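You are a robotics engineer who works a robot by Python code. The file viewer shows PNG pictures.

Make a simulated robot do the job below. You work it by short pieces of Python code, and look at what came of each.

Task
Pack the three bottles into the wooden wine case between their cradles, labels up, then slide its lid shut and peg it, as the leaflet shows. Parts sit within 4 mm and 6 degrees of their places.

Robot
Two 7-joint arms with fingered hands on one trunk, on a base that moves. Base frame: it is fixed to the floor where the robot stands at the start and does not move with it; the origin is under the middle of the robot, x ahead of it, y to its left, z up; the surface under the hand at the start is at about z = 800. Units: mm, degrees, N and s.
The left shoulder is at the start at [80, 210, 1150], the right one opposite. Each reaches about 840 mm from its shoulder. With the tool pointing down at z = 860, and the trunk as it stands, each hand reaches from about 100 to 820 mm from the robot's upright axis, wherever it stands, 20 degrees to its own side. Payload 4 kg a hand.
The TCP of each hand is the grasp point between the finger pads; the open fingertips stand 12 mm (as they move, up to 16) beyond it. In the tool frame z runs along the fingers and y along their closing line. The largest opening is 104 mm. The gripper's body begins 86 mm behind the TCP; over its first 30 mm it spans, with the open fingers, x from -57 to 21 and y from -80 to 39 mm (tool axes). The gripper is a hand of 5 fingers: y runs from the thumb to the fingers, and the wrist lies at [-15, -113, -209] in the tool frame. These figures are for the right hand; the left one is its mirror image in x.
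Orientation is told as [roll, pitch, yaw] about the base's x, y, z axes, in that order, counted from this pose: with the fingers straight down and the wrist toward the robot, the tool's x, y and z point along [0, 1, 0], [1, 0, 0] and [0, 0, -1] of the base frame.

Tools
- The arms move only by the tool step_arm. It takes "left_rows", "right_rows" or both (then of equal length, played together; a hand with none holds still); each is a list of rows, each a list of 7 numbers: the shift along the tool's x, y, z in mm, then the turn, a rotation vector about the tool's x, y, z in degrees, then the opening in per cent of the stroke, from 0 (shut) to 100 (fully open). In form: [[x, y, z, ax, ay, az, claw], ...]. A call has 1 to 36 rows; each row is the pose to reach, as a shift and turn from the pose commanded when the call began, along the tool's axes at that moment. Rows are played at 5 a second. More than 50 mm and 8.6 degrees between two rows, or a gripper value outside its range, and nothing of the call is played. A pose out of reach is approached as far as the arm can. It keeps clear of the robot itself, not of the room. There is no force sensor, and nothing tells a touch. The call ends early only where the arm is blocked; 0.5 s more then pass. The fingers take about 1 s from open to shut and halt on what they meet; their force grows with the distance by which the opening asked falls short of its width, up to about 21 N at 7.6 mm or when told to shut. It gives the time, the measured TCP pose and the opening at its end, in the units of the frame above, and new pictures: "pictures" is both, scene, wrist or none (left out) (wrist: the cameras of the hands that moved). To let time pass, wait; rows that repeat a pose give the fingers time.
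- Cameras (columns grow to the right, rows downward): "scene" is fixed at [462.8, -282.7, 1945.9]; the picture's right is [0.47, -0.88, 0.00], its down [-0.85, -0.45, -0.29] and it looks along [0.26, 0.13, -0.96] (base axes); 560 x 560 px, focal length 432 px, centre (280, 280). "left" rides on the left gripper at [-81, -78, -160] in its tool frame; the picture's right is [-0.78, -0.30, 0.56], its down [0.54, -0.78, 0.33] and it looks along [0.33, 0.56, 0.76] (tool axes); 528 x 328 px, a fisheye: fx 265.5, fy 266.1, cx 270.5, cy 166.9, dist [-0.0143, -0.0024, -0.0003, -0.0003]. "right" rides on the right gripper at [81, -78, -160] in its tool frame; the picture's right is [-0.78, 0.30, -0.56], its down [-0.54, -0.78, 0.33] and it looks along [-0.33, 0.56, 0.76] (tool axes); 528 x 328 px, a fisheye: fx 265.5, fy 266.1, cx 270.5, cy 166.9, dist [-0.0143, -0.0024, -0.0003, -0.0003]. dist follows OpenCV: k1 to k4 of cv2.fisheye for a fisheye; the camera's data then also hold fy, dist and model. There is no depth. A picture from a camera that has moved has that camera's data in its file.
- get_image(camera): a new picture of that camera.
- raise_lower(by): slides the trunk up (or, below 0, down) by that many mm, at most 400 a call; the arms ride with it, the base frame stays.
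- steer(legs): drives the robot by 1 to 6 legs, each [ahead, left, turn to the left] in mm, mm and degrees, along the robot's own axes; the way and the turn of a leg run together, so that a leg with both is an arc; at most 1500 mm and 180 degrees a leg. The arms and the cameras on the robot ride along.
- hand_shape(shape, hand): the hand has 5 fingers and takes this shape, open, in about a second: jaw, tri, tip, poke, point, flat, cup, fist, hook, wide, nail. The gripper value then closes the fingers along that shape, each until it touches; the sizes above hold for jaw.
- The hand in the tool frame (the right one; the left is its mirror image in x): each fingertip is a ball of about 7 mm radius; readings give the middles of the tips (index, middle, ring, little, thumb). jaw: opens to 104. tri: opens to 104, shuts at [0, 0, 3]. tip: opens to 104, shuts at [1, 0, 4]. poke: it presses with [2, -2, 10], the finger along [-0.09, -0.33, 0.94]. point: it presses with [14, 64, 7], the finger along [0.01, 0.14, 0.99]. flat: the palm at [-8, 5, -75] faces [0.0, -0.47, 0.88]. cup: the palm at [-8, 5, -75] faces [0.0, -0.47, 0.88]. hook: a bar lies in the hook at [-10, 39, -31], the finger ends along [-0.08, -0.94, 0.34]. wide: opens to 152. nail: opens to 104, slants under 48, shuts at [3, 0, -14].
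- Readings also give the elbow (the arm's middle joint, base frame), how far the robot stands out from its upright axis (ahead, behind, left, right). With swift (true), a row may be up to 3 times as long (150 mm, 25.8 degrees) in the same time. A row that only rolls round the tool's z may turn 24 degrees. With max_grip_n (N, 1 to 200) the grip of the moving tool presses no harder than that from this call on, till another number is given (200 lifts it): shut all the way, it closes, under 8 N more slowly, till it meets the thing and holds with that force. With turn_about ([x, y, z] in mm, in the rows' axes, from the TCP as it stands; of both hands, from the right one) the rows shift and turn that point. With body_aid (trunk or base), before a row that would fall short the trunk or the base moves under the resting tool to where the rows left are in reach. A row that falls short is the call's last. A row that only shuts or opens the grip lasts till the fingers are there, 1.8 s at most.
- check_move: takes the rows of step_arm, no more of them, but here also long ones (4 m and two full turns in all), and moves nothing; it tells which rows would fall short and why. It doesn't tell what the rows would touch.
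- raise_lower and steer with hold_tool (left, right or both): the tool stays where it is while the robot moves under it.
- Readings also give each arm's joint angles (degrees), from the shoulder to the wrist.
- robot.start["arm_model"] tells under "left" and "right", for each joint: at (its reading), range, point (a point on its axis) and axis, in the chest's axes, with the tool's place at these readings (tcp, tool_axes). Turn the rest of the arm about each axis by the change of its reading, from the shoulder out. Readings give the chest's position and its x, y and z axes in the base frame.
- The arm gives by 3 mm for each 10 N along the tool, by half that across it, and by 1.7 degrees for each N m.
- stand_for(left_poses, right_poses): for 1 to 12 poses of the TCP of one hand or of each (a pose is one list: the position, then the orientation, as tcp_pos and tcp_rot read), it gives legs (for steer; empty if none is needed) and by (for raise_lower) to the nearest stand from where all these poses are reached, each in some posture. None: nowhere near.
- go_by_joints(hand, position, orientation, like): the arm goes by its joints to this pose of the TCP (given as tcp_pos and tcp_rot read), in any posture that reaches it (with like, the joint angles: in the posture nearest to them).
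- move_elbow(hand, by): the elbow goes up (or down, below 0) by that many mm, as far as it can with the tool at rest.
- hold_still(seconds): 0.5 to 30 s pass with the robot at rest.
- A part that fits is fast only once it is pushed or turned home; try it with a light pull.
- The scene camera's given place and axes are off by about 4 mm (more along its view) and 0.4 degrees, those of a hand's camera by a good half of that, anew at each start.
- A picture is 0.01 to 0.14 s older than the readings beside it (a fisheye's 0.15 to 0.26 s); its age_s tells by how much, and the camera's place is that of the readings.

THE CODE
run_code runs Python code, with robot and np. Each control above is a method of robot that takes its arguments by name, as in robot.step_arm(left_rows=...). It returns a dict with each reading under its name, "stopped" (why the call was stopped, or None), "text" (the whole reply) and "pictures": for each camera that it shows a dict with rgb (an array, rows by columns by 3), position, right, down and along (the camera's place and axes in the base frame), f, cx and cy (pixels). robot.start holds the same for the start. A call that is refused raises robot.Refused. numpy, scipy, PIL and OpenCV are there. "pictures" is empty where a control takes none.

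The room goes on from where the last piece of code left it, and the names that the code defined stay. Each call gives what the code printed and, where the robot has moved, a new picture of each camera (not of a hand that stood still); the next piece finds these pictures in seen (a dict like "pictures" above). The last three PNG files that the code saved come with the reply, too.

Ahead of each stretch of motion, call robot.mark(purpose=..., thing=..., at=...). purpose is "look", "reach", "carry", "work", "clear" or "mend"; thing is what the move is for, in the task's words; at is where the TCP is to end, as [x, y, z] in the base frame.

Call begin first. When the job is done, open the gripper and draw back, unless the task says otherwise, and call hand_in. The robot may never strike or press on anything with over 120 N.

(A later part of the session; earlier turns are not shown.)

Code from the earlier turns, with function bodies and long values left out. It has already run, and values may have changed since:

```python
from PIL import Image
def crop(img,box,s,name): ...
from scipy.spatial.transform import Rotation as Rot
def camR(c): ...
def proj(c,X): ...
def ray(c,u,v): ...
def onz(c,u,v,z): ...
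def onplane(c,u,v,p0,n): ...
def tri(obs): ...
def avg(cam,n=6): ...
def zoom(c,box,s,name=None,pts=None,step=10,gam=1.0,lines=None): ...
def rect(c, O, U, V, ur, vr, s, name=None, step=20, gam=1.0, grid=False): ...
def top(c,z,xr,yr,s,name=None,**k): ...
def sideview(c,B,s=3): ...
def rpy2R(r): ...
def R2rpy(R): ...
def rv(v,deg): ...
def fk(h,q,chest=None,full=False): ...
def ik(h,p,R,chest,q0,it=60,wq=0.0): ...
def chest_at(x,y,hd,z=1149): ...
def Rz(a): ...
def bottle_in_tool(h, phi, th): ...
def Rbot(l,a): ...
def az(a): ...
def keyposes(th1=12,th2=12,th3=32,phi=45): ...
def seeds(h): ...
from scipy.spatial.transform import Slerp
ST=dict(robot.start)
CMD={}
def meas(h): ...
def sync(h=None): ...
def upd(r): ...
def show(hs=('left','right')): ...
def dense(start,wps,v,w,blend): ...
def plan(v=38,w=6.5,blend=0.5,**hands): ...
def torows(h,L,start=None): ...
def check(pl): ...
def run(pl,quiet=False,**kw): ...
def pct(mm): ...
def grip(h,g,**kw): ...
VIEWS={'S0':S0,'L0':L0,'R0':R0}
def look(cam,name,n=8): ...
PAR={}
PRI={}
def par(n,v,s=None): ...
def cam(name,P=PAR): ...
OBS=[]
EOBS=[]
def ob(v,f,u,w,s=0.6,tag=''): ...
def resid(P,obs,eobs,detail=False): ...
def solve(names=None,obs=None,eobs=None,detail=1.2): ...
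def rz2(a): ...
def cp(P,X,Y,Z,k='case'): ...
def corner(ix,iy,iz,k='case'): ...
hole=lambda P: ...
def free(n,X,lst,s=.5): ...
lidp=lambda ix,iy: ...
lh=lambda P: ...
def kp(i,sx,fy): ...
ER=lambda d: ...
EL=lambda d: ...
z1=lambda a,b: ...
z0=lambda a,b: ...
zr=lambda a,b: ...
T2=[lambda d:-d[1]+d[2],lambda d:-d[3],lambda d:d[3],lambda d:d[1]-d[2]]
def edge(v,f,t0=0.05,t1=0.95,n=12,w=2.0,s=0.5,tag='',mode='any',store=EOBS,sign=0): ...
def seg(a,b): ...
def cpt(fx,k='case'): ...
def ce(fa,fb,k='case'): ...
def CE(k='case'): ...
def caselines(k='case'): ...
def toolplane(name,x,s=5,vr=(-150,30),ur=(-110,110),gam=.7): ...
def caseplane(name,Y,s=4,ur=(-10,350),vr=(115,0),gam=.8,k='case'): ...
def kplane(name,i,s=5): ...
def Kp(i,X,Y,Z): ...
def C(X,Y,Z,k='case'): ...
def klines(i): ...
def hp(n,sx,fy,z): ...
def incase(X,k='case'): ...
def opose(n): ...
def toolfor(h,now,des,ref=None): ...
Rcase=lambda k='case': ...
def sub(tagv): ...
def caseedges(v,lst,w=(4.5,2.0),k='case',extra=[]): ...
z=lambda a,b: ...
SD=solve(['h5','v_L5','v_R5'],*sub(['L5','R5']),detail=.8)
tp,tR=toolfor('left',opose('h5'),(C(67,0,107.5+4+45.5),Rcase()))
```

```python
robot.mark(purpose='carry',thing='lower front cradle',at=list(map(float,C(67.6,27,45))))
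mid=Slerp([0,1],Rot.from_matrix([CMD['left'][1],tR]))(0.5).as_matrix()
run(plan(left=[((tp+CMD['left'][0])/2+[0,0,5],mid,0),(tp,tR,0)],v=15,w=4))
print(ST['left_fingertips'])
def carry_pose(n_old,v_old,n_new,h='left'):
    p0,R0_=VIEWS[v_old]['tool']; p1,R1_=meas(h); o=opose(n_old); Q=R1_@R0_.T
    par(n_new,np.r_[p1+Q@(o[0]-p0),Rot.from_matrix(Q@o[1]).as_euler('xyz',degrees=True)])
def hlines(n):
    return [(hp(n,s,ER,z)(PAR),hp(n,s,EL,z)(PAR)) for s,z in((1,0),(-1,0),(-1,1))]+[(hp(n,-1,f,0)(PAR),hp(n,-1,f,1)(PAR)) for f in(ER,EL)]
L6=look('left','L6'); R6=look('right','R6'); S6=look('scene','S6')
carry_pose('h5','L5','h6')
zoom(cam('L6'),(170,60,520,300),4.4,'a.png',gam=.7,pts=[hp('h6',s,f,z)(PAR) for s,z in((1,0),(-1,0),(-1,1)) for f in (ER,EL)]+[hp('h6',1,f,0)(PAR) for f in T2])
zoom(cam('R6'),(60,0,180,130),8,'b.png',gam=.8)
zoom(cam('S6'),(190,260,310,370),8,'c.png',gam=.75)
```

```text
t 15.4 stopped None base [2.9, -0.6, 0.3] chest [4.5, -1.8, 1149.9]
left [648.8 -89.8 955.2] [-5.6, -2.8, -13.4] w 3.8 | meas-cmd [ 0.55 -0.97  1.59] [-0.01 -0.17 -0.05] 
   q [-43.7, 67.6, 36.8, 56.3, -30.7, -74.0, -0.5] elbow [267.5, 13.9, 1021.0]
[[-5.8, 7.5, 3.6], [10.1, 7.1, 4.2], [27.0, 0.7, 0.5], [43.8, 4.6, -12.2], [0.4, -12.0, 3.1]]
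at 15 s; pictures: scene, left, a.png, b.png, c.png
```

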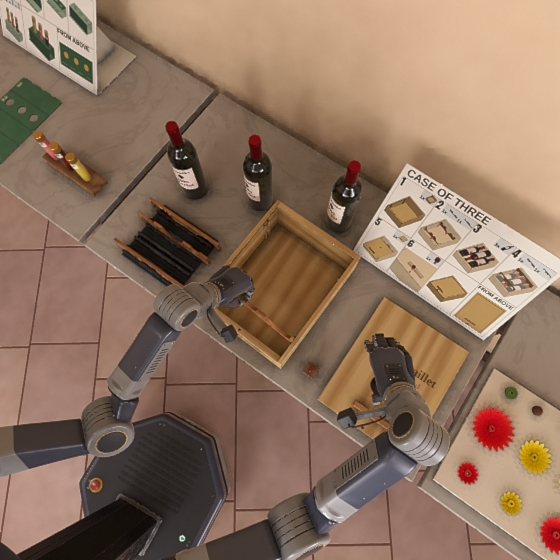

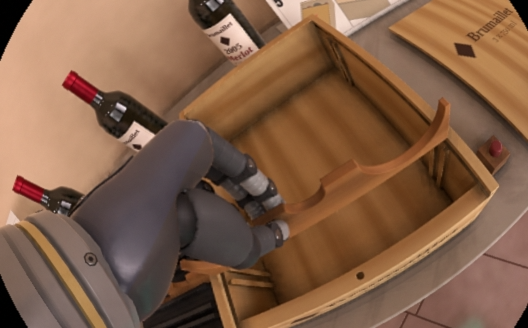

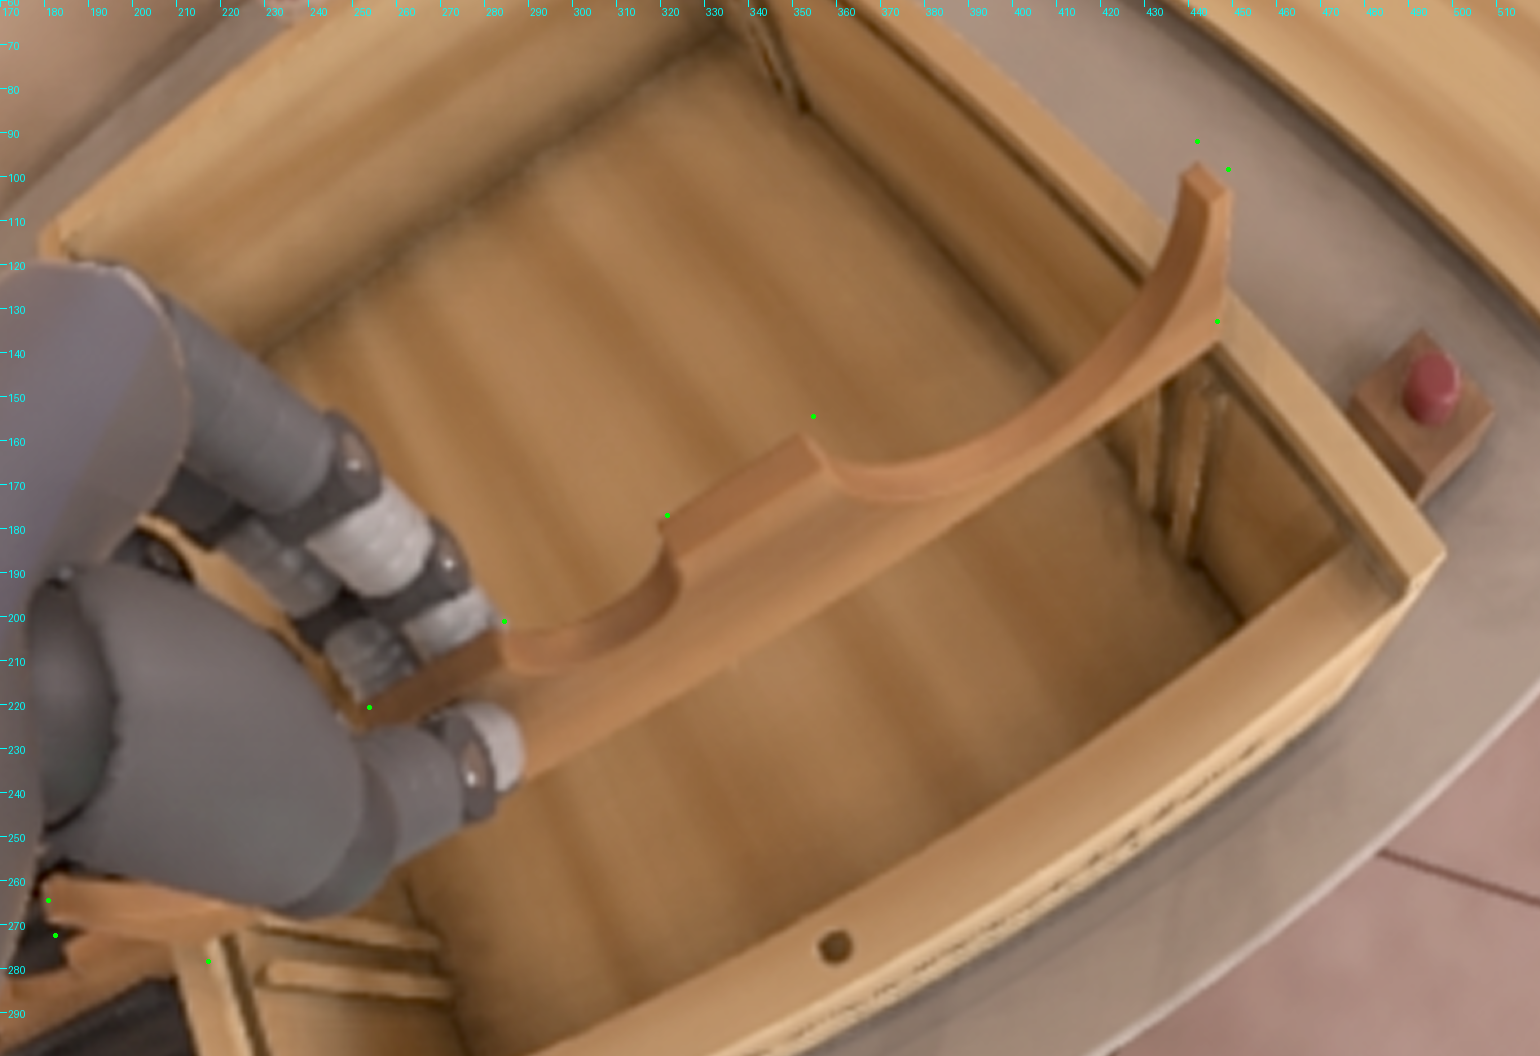

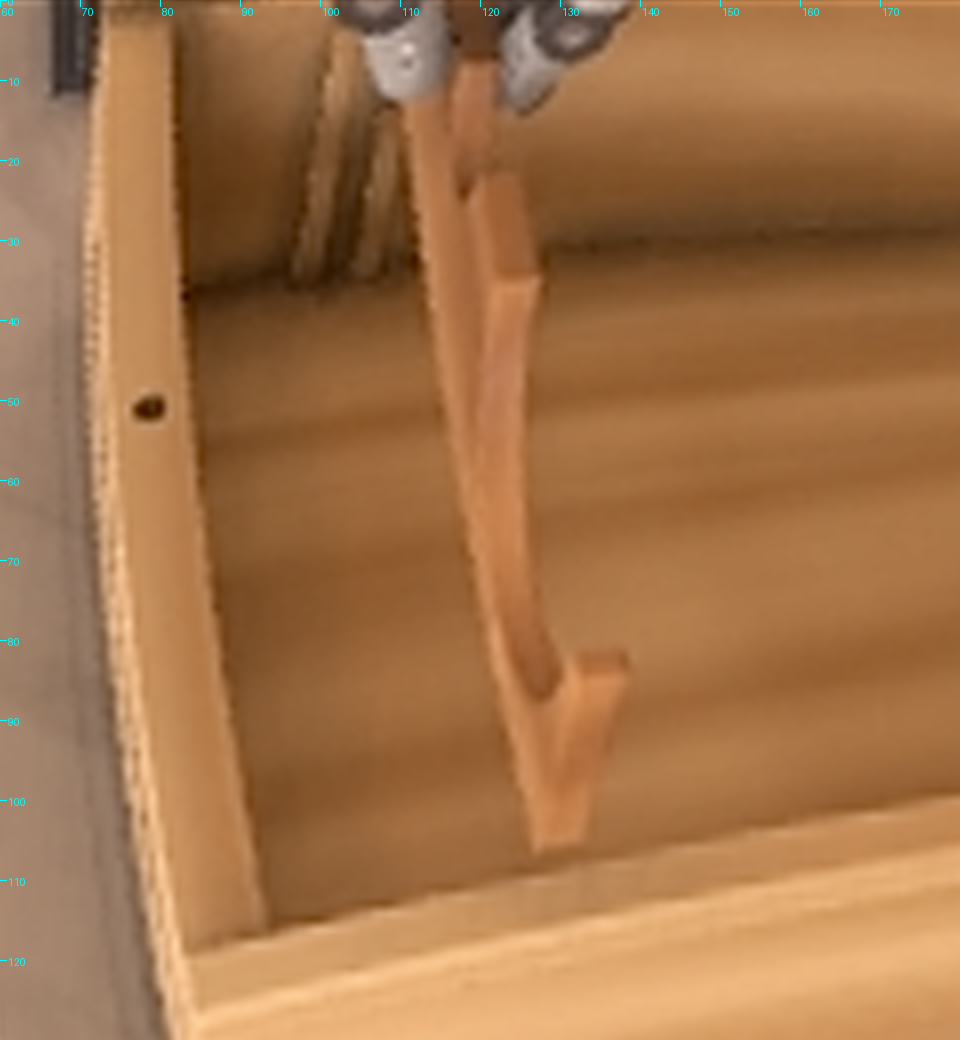

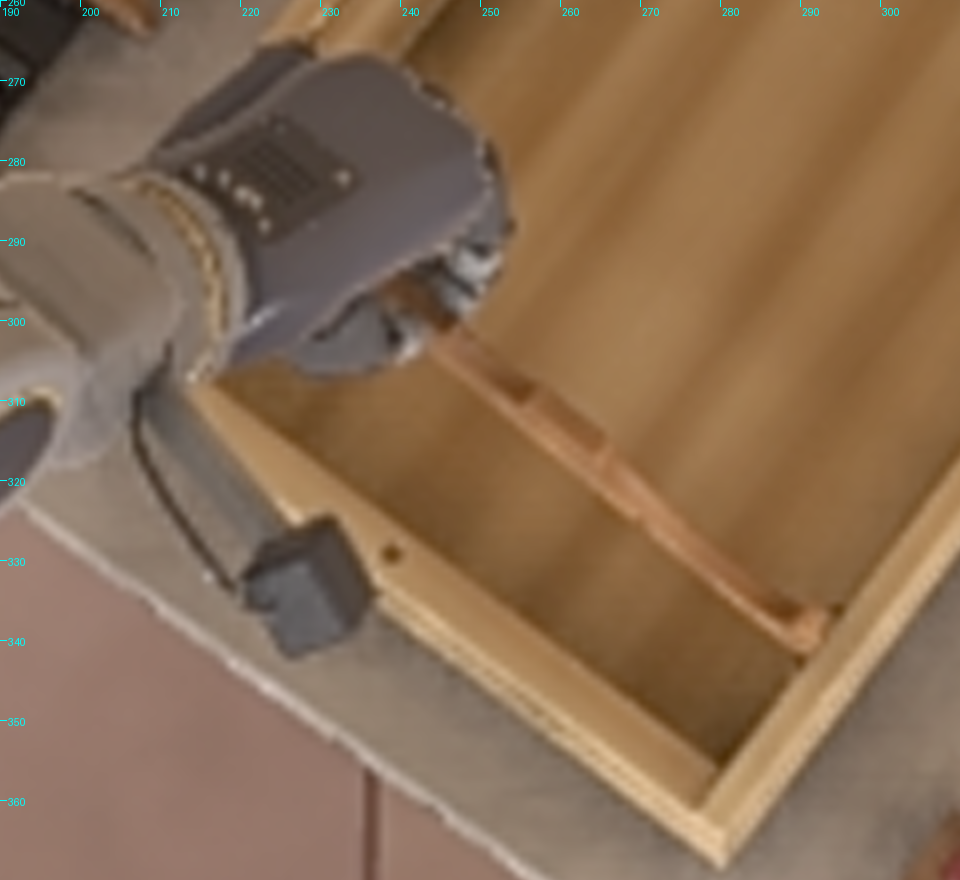

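```python
ob('L6',hole,170+835/4.4,60+947/4.4,.3,'hole'); ob('R6',hole,60+150/8,408/8,.3,'hole'); ob('L6',corner(0,-1,1),170+1447/4.4,60+551/4.4,.6,'FR')
caseedges('L6',[('topB',.1,.8,'sat'),('topR',.03,.13,'sat'),('topR',.35,.8,'sat'),('inF',.2,.9,'lum')])
caseedges('R6',[('topB',.3,.95,'sat'),('botR',.05,.95,'sat'),('inF',.2,.95,'lum'),('inR',.1,.7,'lum')])
z=lambda a,b:(170+a/4.4,60+b/4.4)
for sx,f,zz,a in [(1,ER,0,(1198,161)),(-1,ER,0,(1230,192)),(-1,ER,1,(1219,343)),(1,T2[0],0,(805,432)),(1,T2[1],0,(657,523)),(1,T2[2],0,(498,627)),(1,EL,0,(42,884)),(-1,EL,0,(48,921)),(-1,EL,1,(203,943))]:
    ob('L6',hp('h6',sx,f,zz),*z(*a),.6,'h6')
z=lambda a,b:(60+a/8,b/8)
for sx,f,zz,a in [(-1,ER,1,(535,853)),(1,ER,1,(582,847)),(1,ER,0,(630,665)),(1,T2[0],0,(542,274)),(-1,T2[0],0,(494,278)),(1,T2[1],0,(520,168))]:
    ob('R6',hp('h6',sx,f,zz),*z(*a),.7,'h6')
solve(['h6'],*sub(['L6','R6']),detail=False)
edge('L6',seg(hp('h6',-1,ER,1),hp('h6',-1,EL,1)),.03,.6,tag='hbot',w=2); edge('R6',seg(hp('h6',-1,ER,1),hp('h6',-1,EL,1)),.05,.6,tag='hbot',w=2)
SD=solve(['h6','v_L6','v_R6'],*sub(['L6','R6']),detail=.8); print(PAR['h6'],SD['h6'])
for f in (ER,EL): print(incase(hp('h6',0,f,0)(PAR)),incase(hp('h6',0,f,1)(PAR)))
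Image.fromarray(np.hstack([caseplane('L5',-118.5,8,(30,100)),caseplane('L6',118.5,8,(30,100)),caseplane('R6',118.5,8,(30,100))])).save('a.png')
```

```text
rms 0.6615228241625781
L6 topB edge mean 0.06 sd 0.12 n 12
L6 topR edge mean -0.17 sd 0.11 n 12
L6 topR edge mean 0.52 sd 0.15 n 12
L6 inF edge mean -0.10 sd 0.41 n 12
rms 0.6664102641195988
L6 [-1.68 -0.17 -0.56  0.01  0.09  0.28]
rms 0.15975141896435277
R6 topB edge mean 0.07 sd 0.10 n 12
R6 botR edge mean 0.05 sd 0.06 n 12
R6 inF edge mean 0.00 sd 0.10 n 12
R6 inR edge mean 0.07 sd 0.10 n 12
rms 0.15942256683613337
R6 [ 0.13  0.3   0.27  0.03 -0.03  0.01]
rms 0.5075666812750745
L6 h6 [-1.11 -0.44]
L6 h6 [-0.41  0.91]
R6 h6 [-0.92  0.83]
L6 topB edge mean -0.04 sd 0.11 n 12
L6 topR edge mean -0.09 sd 0.10 n 12
L6 topR edge mean 0.46 sd 0.13 n 12
L6 inF edge mean -0.18 sd 0.37 n 12
R6 topB edge mean 0.16 sd 0.10 n 12
R6 botR edge mean 0.08 sd 0.06 n 12
R6 inF edge mean 0.07 sd 0.12 n 12
R6 inR edge mean 0.15 sd 0.10 n 12
L6 hbot edge mean 0.00 sd 0.07 n 12
R6 hbot edge mean -0.07 sd 0.16 n 11
rms 0.5207620114066369
[ 640.18 -114.76  958.91   -0.47   -0.1   -10.66] [0.29 0.26 0.42 0.2  0.34 0.14]
[  62.52 -121.38  157.34] [  62.58 -121.75  111.75]
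[ 69.63 122.89 155.33] [ 69.7  122.51 109.74]
at 15 s; pictures: a.png
```

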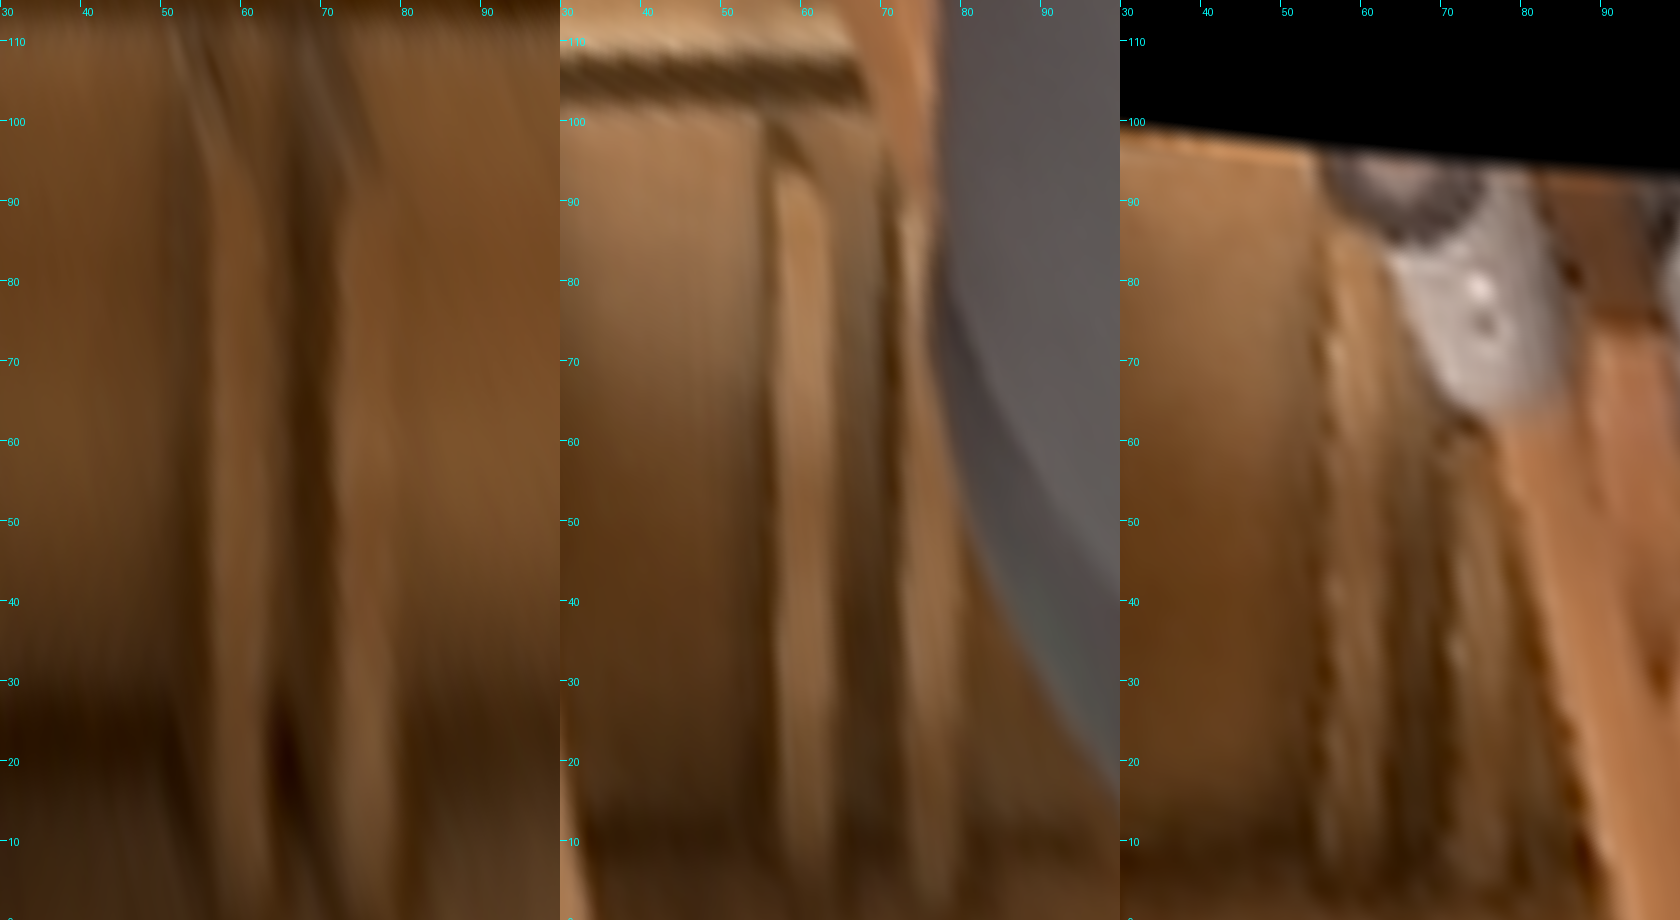

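```python
for n in PAR:
    if n.startswith('v_'): PRI[n]=(PRI[n][0],np.array([1,1,1,.18,.18,.18]))
_par=par
def par(n,v,s=None):
    if n.startswith('v_'): s=[1,1,1,.18,.18,.18]
    _par(n,v,s)
o6=opose('h6'); ref=CMD['left']
a=toolfor('left',o6,(C(67.5,0,110+45.5),Rcase())); b=toolfor('left',o6,(C(67.5,0,95+45.5),Rcase()))
run(plan(left=[(a[0],a[1],0,3),(b[0],b[1],0,6)],w=1.5,blend=.3))
L7=look('left','L7'); R7=look('right','R7')
carry_pose('h6','L6','h7')
def hpts(n,T=T2): return [hp(n,s,f,z)(PAR) for s,z in((1,0),(-1,0),(-1,1)) for f in (ER,EL)]+[hp(n,1,f,0)(PAR) for f in T]
zoom(cam('L7'),(170,60,520,300),4.4,'a.png',gam=.7,pts=hpts('h7'))
zoom(cam('R7'),(60,0,180,130),8,'b.png',gam=.8,pts=hpts('h7'))
```

```text
t 16.7 stopped None base [2.9, -0.6, 0.3] chest [3.9, -2.4, 1149.6]
left [649.3 -90.2 938.6] [-5.3, -2.3, -11.7] w 3.8 | meas-cmd [ 0.52 -0.66  0.61] [-0.09  0.24 -0.  ] 
   q [-44.7, 66.8, 38.4, 55.9, -33.0, -72.4, 1.2] elbow [262.0, 12.9, 1015.3]
at 17 s; pictures: scene, left, a.png, b.png
```

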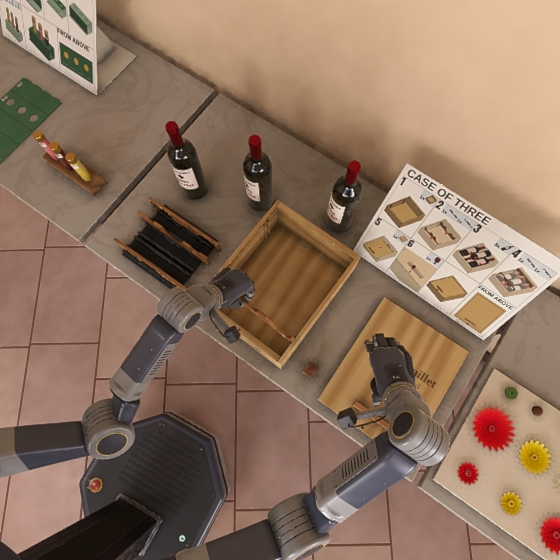

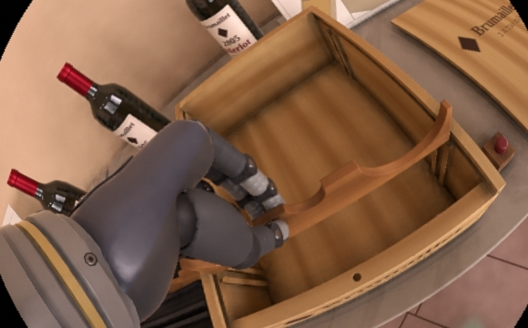

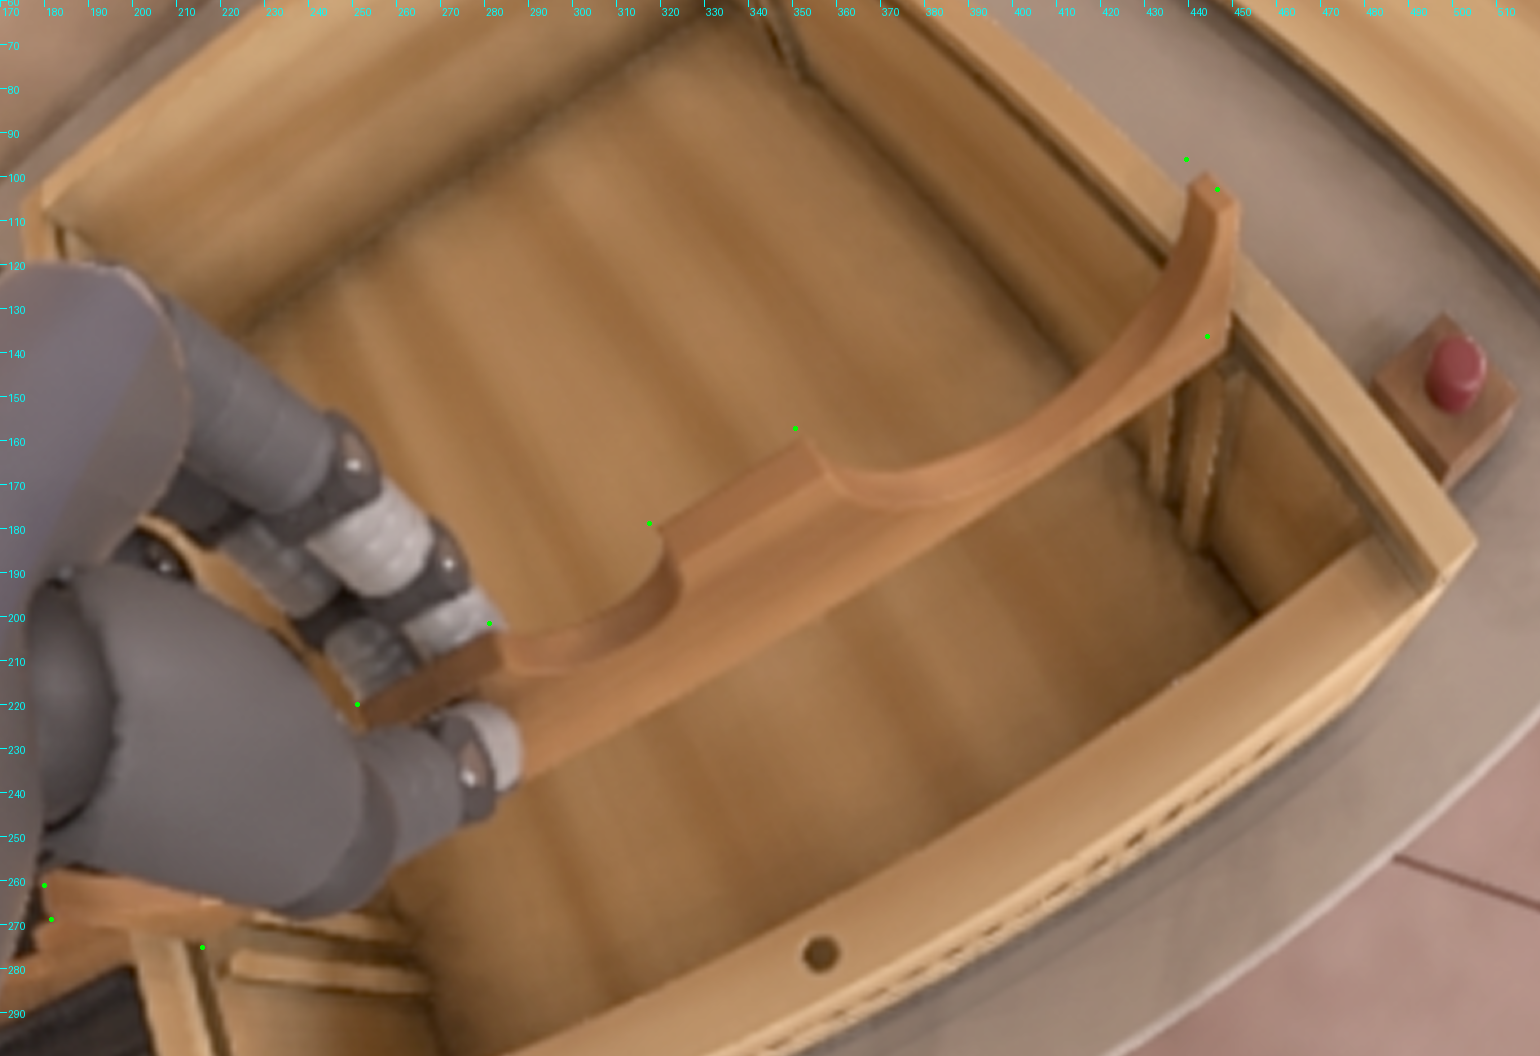

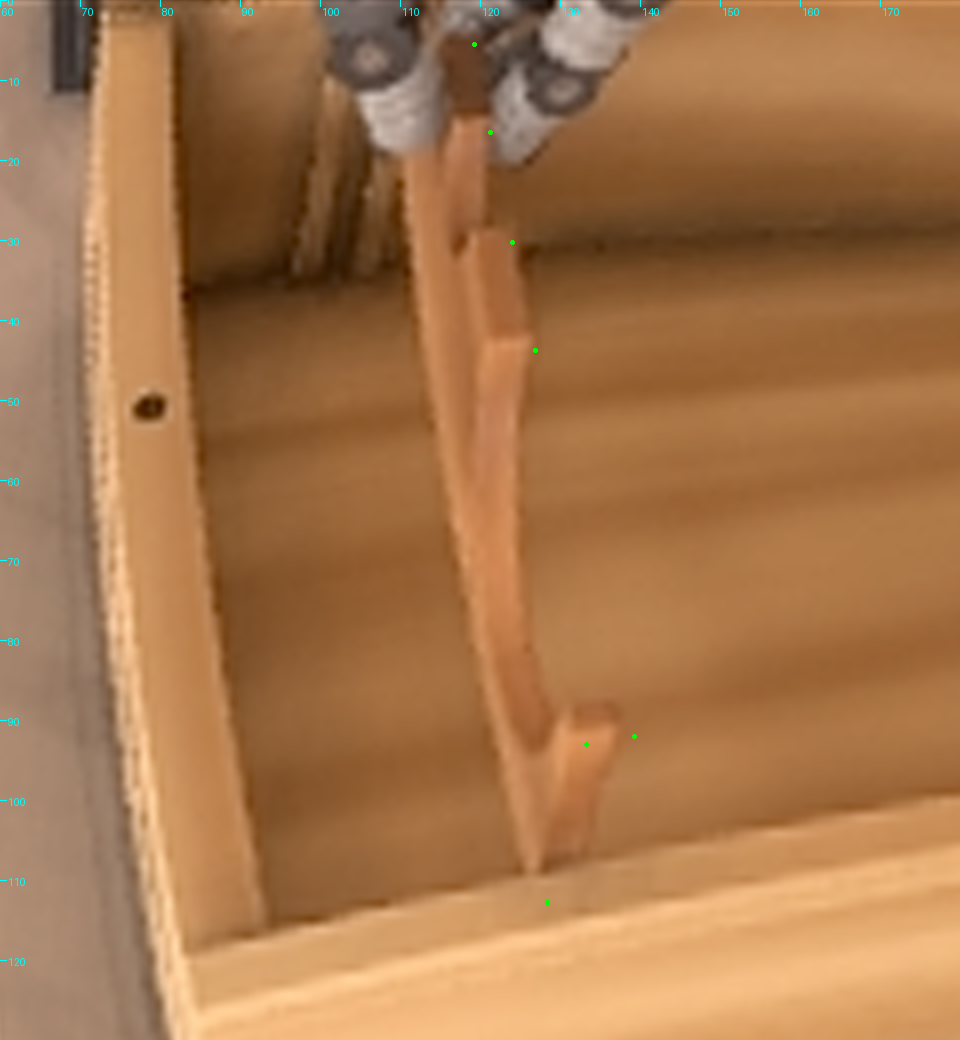

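```python
ob('L7',hole,170+821/4.4,60+954/4.4,.3,'hole'); ob('R7',hole,60+150/8,408/8,.3,'hole'); ob('L7',corner(0,-1,1),170+1478/4.4,60+542/4.4,.6,'FR')
caseedges('L7',[('topB',.1,.8,'sat'),('topR',.03,.13,'sat'),('topR',.35,.8,'sat'),('inF',.2,.9,'lum')])
caseedges('R7',[('topB',.3,.95,'sat'),('botR',.05,.95,'sat'),('inF',.2,.95,'lum'),('inR',.3,.7,'lum')])
z=lambda a,b:(170+a/4.4,60+b/4.4)
for sx,f,zz,a in [(1,ER,0,(1207,171)),(-1,ER,0,(1240,203)),(-1,ER,1,(1227,351)),(1,T2[0],0,(806,436)),(1,T2[1],0,(657,525)),(1,T2[2],0,(498,628)),(1,EL,0,(40,874)),(-1,EL,0,(46,910)),(-1,EL,1,(201,939))]:
    ob('L7',hp('h7',sx,f,zz),*z(*a),.6,'h7')
z=lambda a,b:(60+a/8,b/8)
for sx,f,zz,a in [(1,ER,0,(618,721)),(1,T2[0],0,(534,336)),(-1,T2[0],0,(484,340)),(1,T2[1],0,(512,226))]:
    ob('R7',hp('h7',sx,f,zz),*z(*a),.7,'h7')
solve(['h7'],*sub(['L7','R7']),detail=False)
edge('L7',seg(hp('h7',-1,ER,1),hp('h7',-1,EL,1)),.03,.6,tag='hbot',w=2); edge('R7',seg(hp('h7',-1,ER,1),hp('h7',-1,EL,1)),.1,.6,tag='hbot',w=2)
SD=solve(['h7','v_L7','v_R7'],*sub(['L7','R7']),detail=False); print(PAR['h7'],SD['h7'])
for f in (ER,EL): print(incase(hp('h7',0,f,0)(PAR)),incase(hp('h7',0,f,1)(PAR)))
```

```text
rms 0.37124348935741014
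L7 topB edge mean 0.03 sd 0.16 n 12
L7 topR edge mean 0.02 sd 0.05 n 12
L7 topR edge mean -0.04 sd 0.09 n 12
L7 inF edge mean -0.02 sd 0.16 n 12
rms 0.36643876323812596
L7 [ 1.78  0.96  1.28 -0.06 -0.06 -0.02]
rms 0.11833226684035983
R7 topB edge mean 0.04 sd 0.10 n 12
R7 botR edge mean 0.05 sd 0.07 n 12
R7 inF edge mean -0.00 sd 0.10 n 12
R7 inR edge mean -0.01 sd 0.10 n 12
rms 0.1214019503499989
R7 [ 0.06  0.15  0.14  0.03 -0.04  0.03]
rms 0.34850869230652054
rms 0.35471624722721135
[ 641.53 -114.72  944.99   -0.29    0.38  -10.47] [0.29 0.29 0.47 0.23 0.35 0.15]
[  64.26 -121.14  143.03] [  63.95 -121.36   97.44]
[ 70.54 123.15 141.8 ] [ 70.24 122.92  96.21]
at 17 s; pictures: none, as the robot has not moved
```

```python
o7=opose('h7')
a=toolfor('left',o7,(C(67.5,0.1,96.5+45.5),Rcase())); b=toolfor('left',o7,(C(67.5,0.1,68+45.5),Rcase()))
run(plan(left=[(a[0],a[1],0,2),(b[0],b[1],0,8)],w=1.2,blend=.3))
L8=look('left','L8'); R8=look('right','R8')
carry_pose('h7','L7','h8')
zoom(cam('L8'),(140,60,520,328),4,'a.png',gam=.7,pts=hpts('h8'))
zoom(cam('R8'),(60,0,180,130),8,'b.png',gam=.8,pts=hpts('h8'))
```

```text
t 18.2 stopped None base [2.9, -0.6, 0.3] chest [2.0, -0.6, 1148.5]
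left [647.9 -89.1 913.1] [-5.0, -3.0, -10.1] w 3.7 | meas-cmd [-0.24  1.14  3.88] [-0.15 -0.09  0.14] 
   q [-45.2, 63.7, 38.2, 55.6, -33.3, -69.0, 3.8] elbow [256.0, 15.4, 1003.7]
at 18 s; pictures: scene, left, a.png, b.png
```

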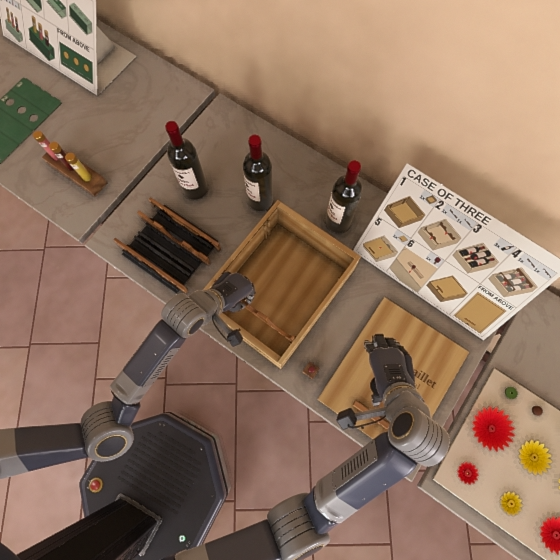

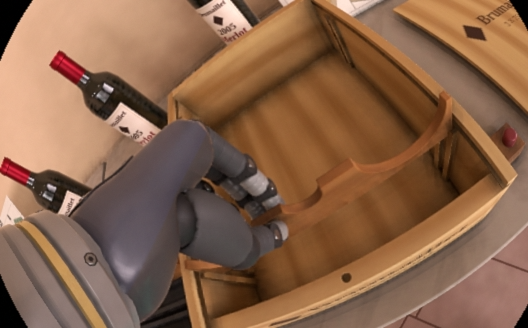

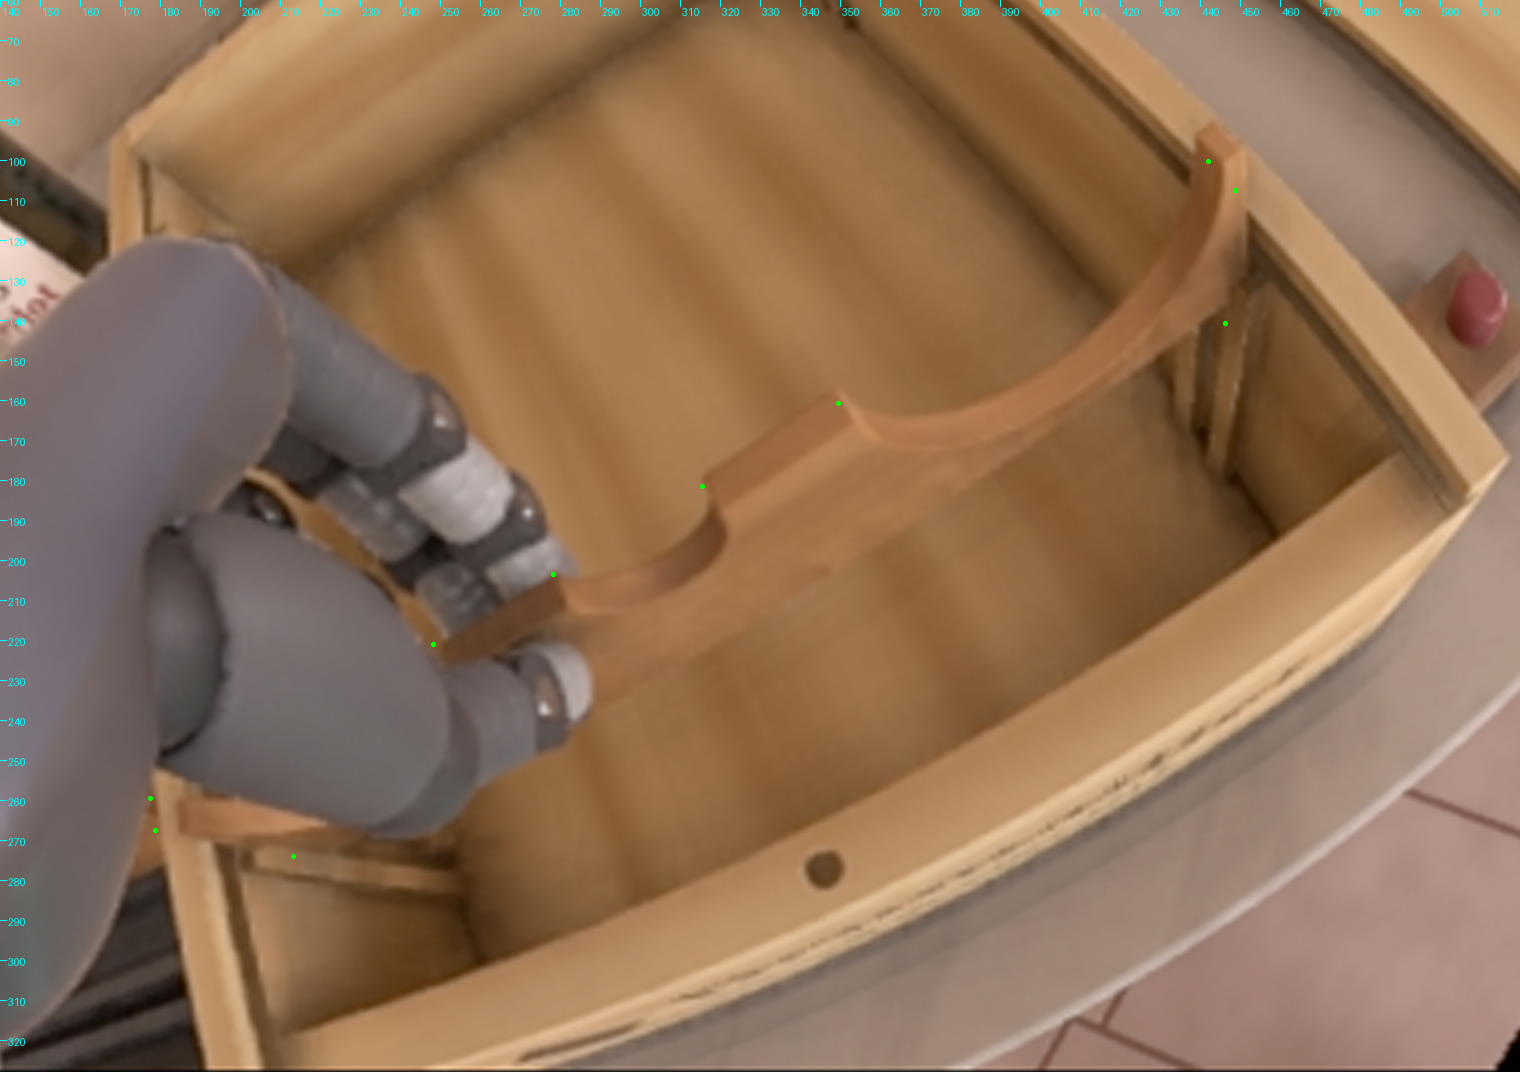

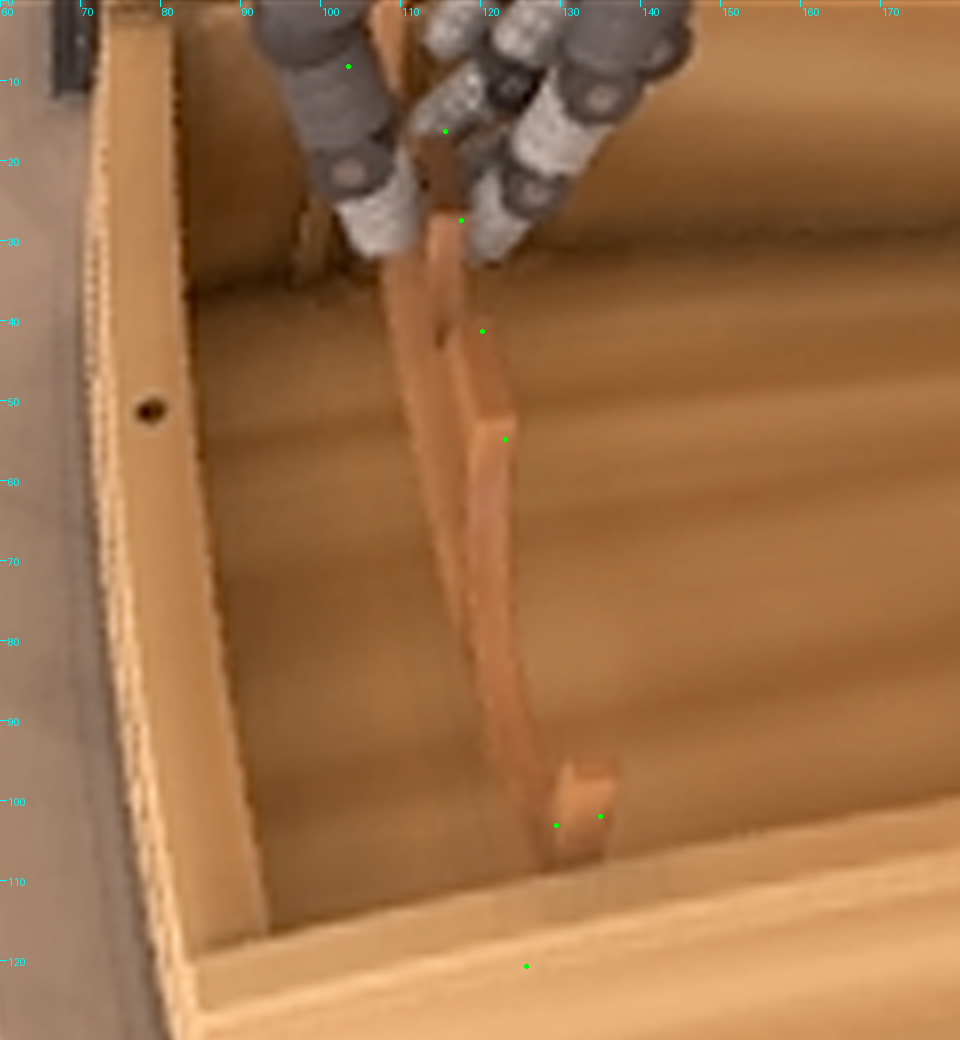

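```python
ob('L8',hole,140+824/4,60+869/4,.3,'hole'); ob('R8',hole,60+152/8,411/8,.3,'hole'); ob('L8',corner(0,-1,1),140+1508/4,60+458/4,.6,'FR')
caseedges('L8',[('topB',.1,.8,'sat'),('topR',.03,.13,'sat'),('topR',.35,.8,'sat'),('inF',.2,.9,'lum')])
caseedges('R8',[('topB',.3,.95,'sat'),('botR',.05,.95,'sat'),('inF',.2,.95,'lum'),('inR',.3,.7,'lum')])
z=lambda a,b:(140+a/4,60+b/4)
for sx,f,zz,a in [(1,ER,0,(1216,120)),(-1,ER,0,(1246,151)),(1,T2[0],0,(841,391)),(1,T2[1],0,(706,476)),(1,T2[2],0,(560,575)),(1,EL,0,(176,803)),(-1,EL,0,(181,836))]:
    ob('L8',hp('h8',sx,f,zz),*z(*a),.6,'h8')
z=lambda a,b:(60+a/8,b/8)
for sx,f,zz,a in [(1,ER,0,(620,777)),(1,T2[0],0,(517,416)),(-1,T2[0],0,(470,421))]:
    ob('R8',hp('h8',sx,f,zz),*z(*a),.7,'h8')
solve(['h8'],*sub(['L8','R8']),detail=False)
edge('R8',seg(hp('h8',-1,ER,1),hp('h8',-1,EL,1)),.15,.6,tag='hbot',w=2.5)
SD=solve(['h8','v_L8','v_R8'],*sub(['L8','R8']),detail=False); print(PAR['h8'],SD['h8'])
for f in (ER,EL): print(incase(hp('h8',0,f,0)(PAR)),incase(hp('h8',0,f,1)(PAR)))
zoom(cam('L8'),(410,80,480,190),10,'a.png',gam=.6)
zoom(cam('L8'),(170,245,270,300),12,'b.png',gam=.6)
```

```text
rms 0.3470874759624983
L8 topB edge mean -0.12 sd 0.09 n 12
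L8 topR edge mean 0.05 sd 0.11 n 12
L8 topR edge mean -0.08 sd 0.13 n 11
L8 inF edge mean 0.05 sd 0.12 n 12
rms 0.3471471542055724
L8 [ 1.33  0.85  0.38 -0.    0.16 -0.19]
rms 0.14623197452235975
R8 topB edge mean 0.00 sd 0.10 n 12
R8 botR edge mean 0.07 sd 0.08 n 12
R8 inF edge mean -0.03 sd 0.07 n 12
R8 inR edge mean -0.01 sd 0.15 n 12
rms 0.15022883554265265
R8 [-0.33  0.38 -0.03  0.05  0.03  0.06]
rms 0.2986461427511359
rms 0.37439814421499296
[ 640.81 -114.3   922.23   -3.99   -0.75   -8.92] [0.29 0.27 0.47 0.25 0.68 0.18]
[  66.68 -120.59  128.16] [  67.28 -123.77   82.68]
[ 66.56 123.19 111.15] [ 67.16 120.01  65.66]
at 18 s; pictures: a.png, b.png
```

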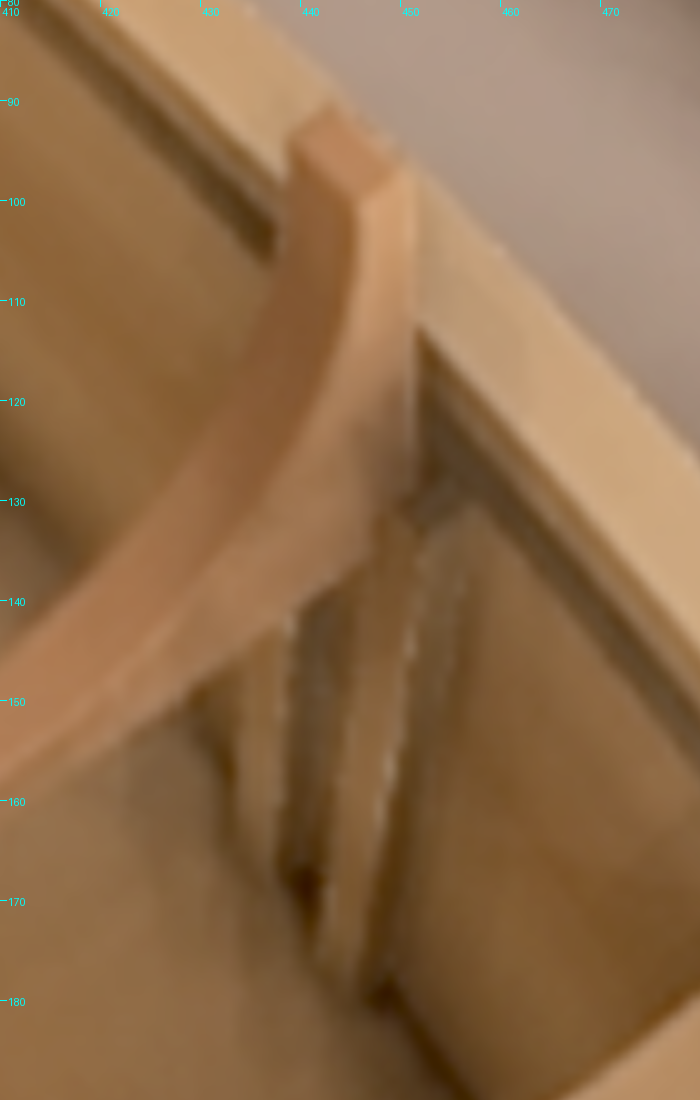

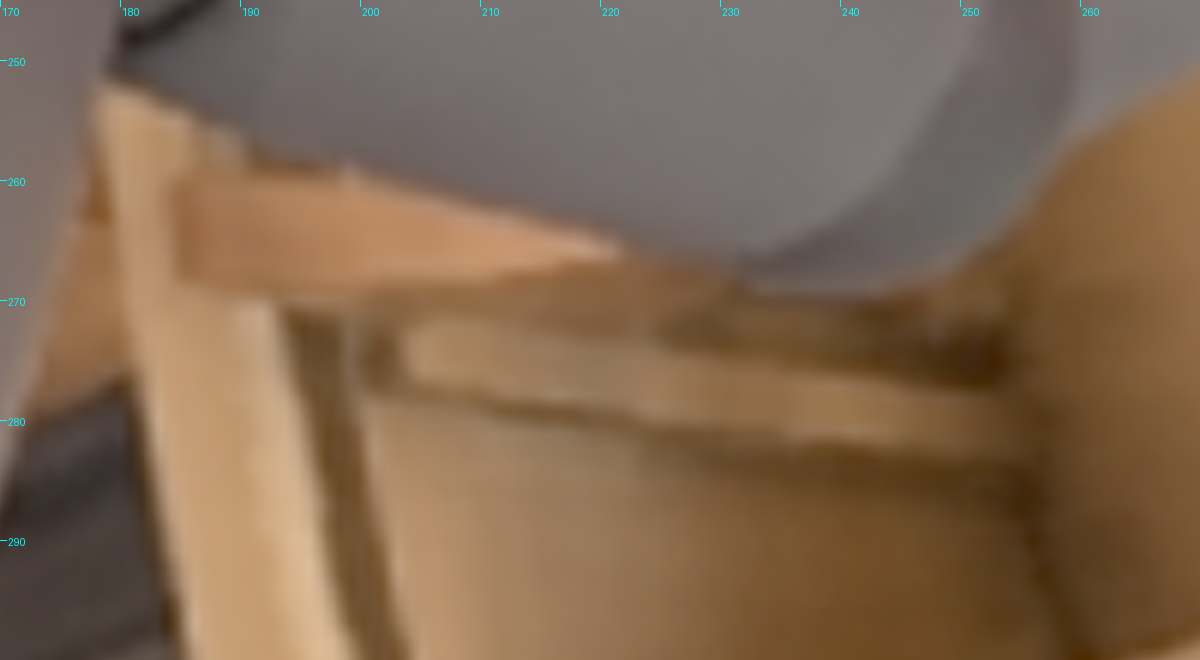

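```python
robot.mark(purpose='mend',thing='lower front cradle',at=list(map(float,CMD['left'][0]+[0,0,10])))
o8=opose('h8'); pm,Rm=meas('left')
ref=(pm+PAR['v_L8'][:3]*0.5-np.array([0.5,0,1.0]),CMD['left'][1])
des=(C(67.2,0.3,81+45.5),Rcase()@rv([1,0,0],-0.3)@rv([0,1,0],-0.5))
a=toolfor('left',o8,des,ref); print(a[0]-CMD['left'][0],R2rpy(a[1]))
run(plan(left=[(a[0],a[1],0,4)],w=1.5,blend=.3))
L9=look('left','L9'); R9=look('right','R9')
carry_pose('h8','L8','h9')
zoom(cam('L9'),(140,60,520,328),4,'a.png',gam=.7,pts=hpts('h9'))
zoom(cam('R9'),(60,0,180,130),8,'b.png',gam=.8,pts=hpts('h9'))
```

```text
[ 0.4   1.11 11.67] [ -1.18  -2.55 -10.46]
t 19.6 stopped None base [2.9, -0.6, 0.3] chest [3.2, -2.2, 1149.6]
left [649.2 -90.2 920.3] [-1.4, -2.6, -10.4] w 2.9 | meas-cmd [ 0.66 -1.07 -0.59] [-0.23 -0.01  0.05] 
   q [-45.2, 65.0, 36.1, 54.0, -36.5, -70.3, 4.8] elbow [256.9, 13.2, 1008.2]
at 20 s; pictures: scene, left, a.png, b.png
```

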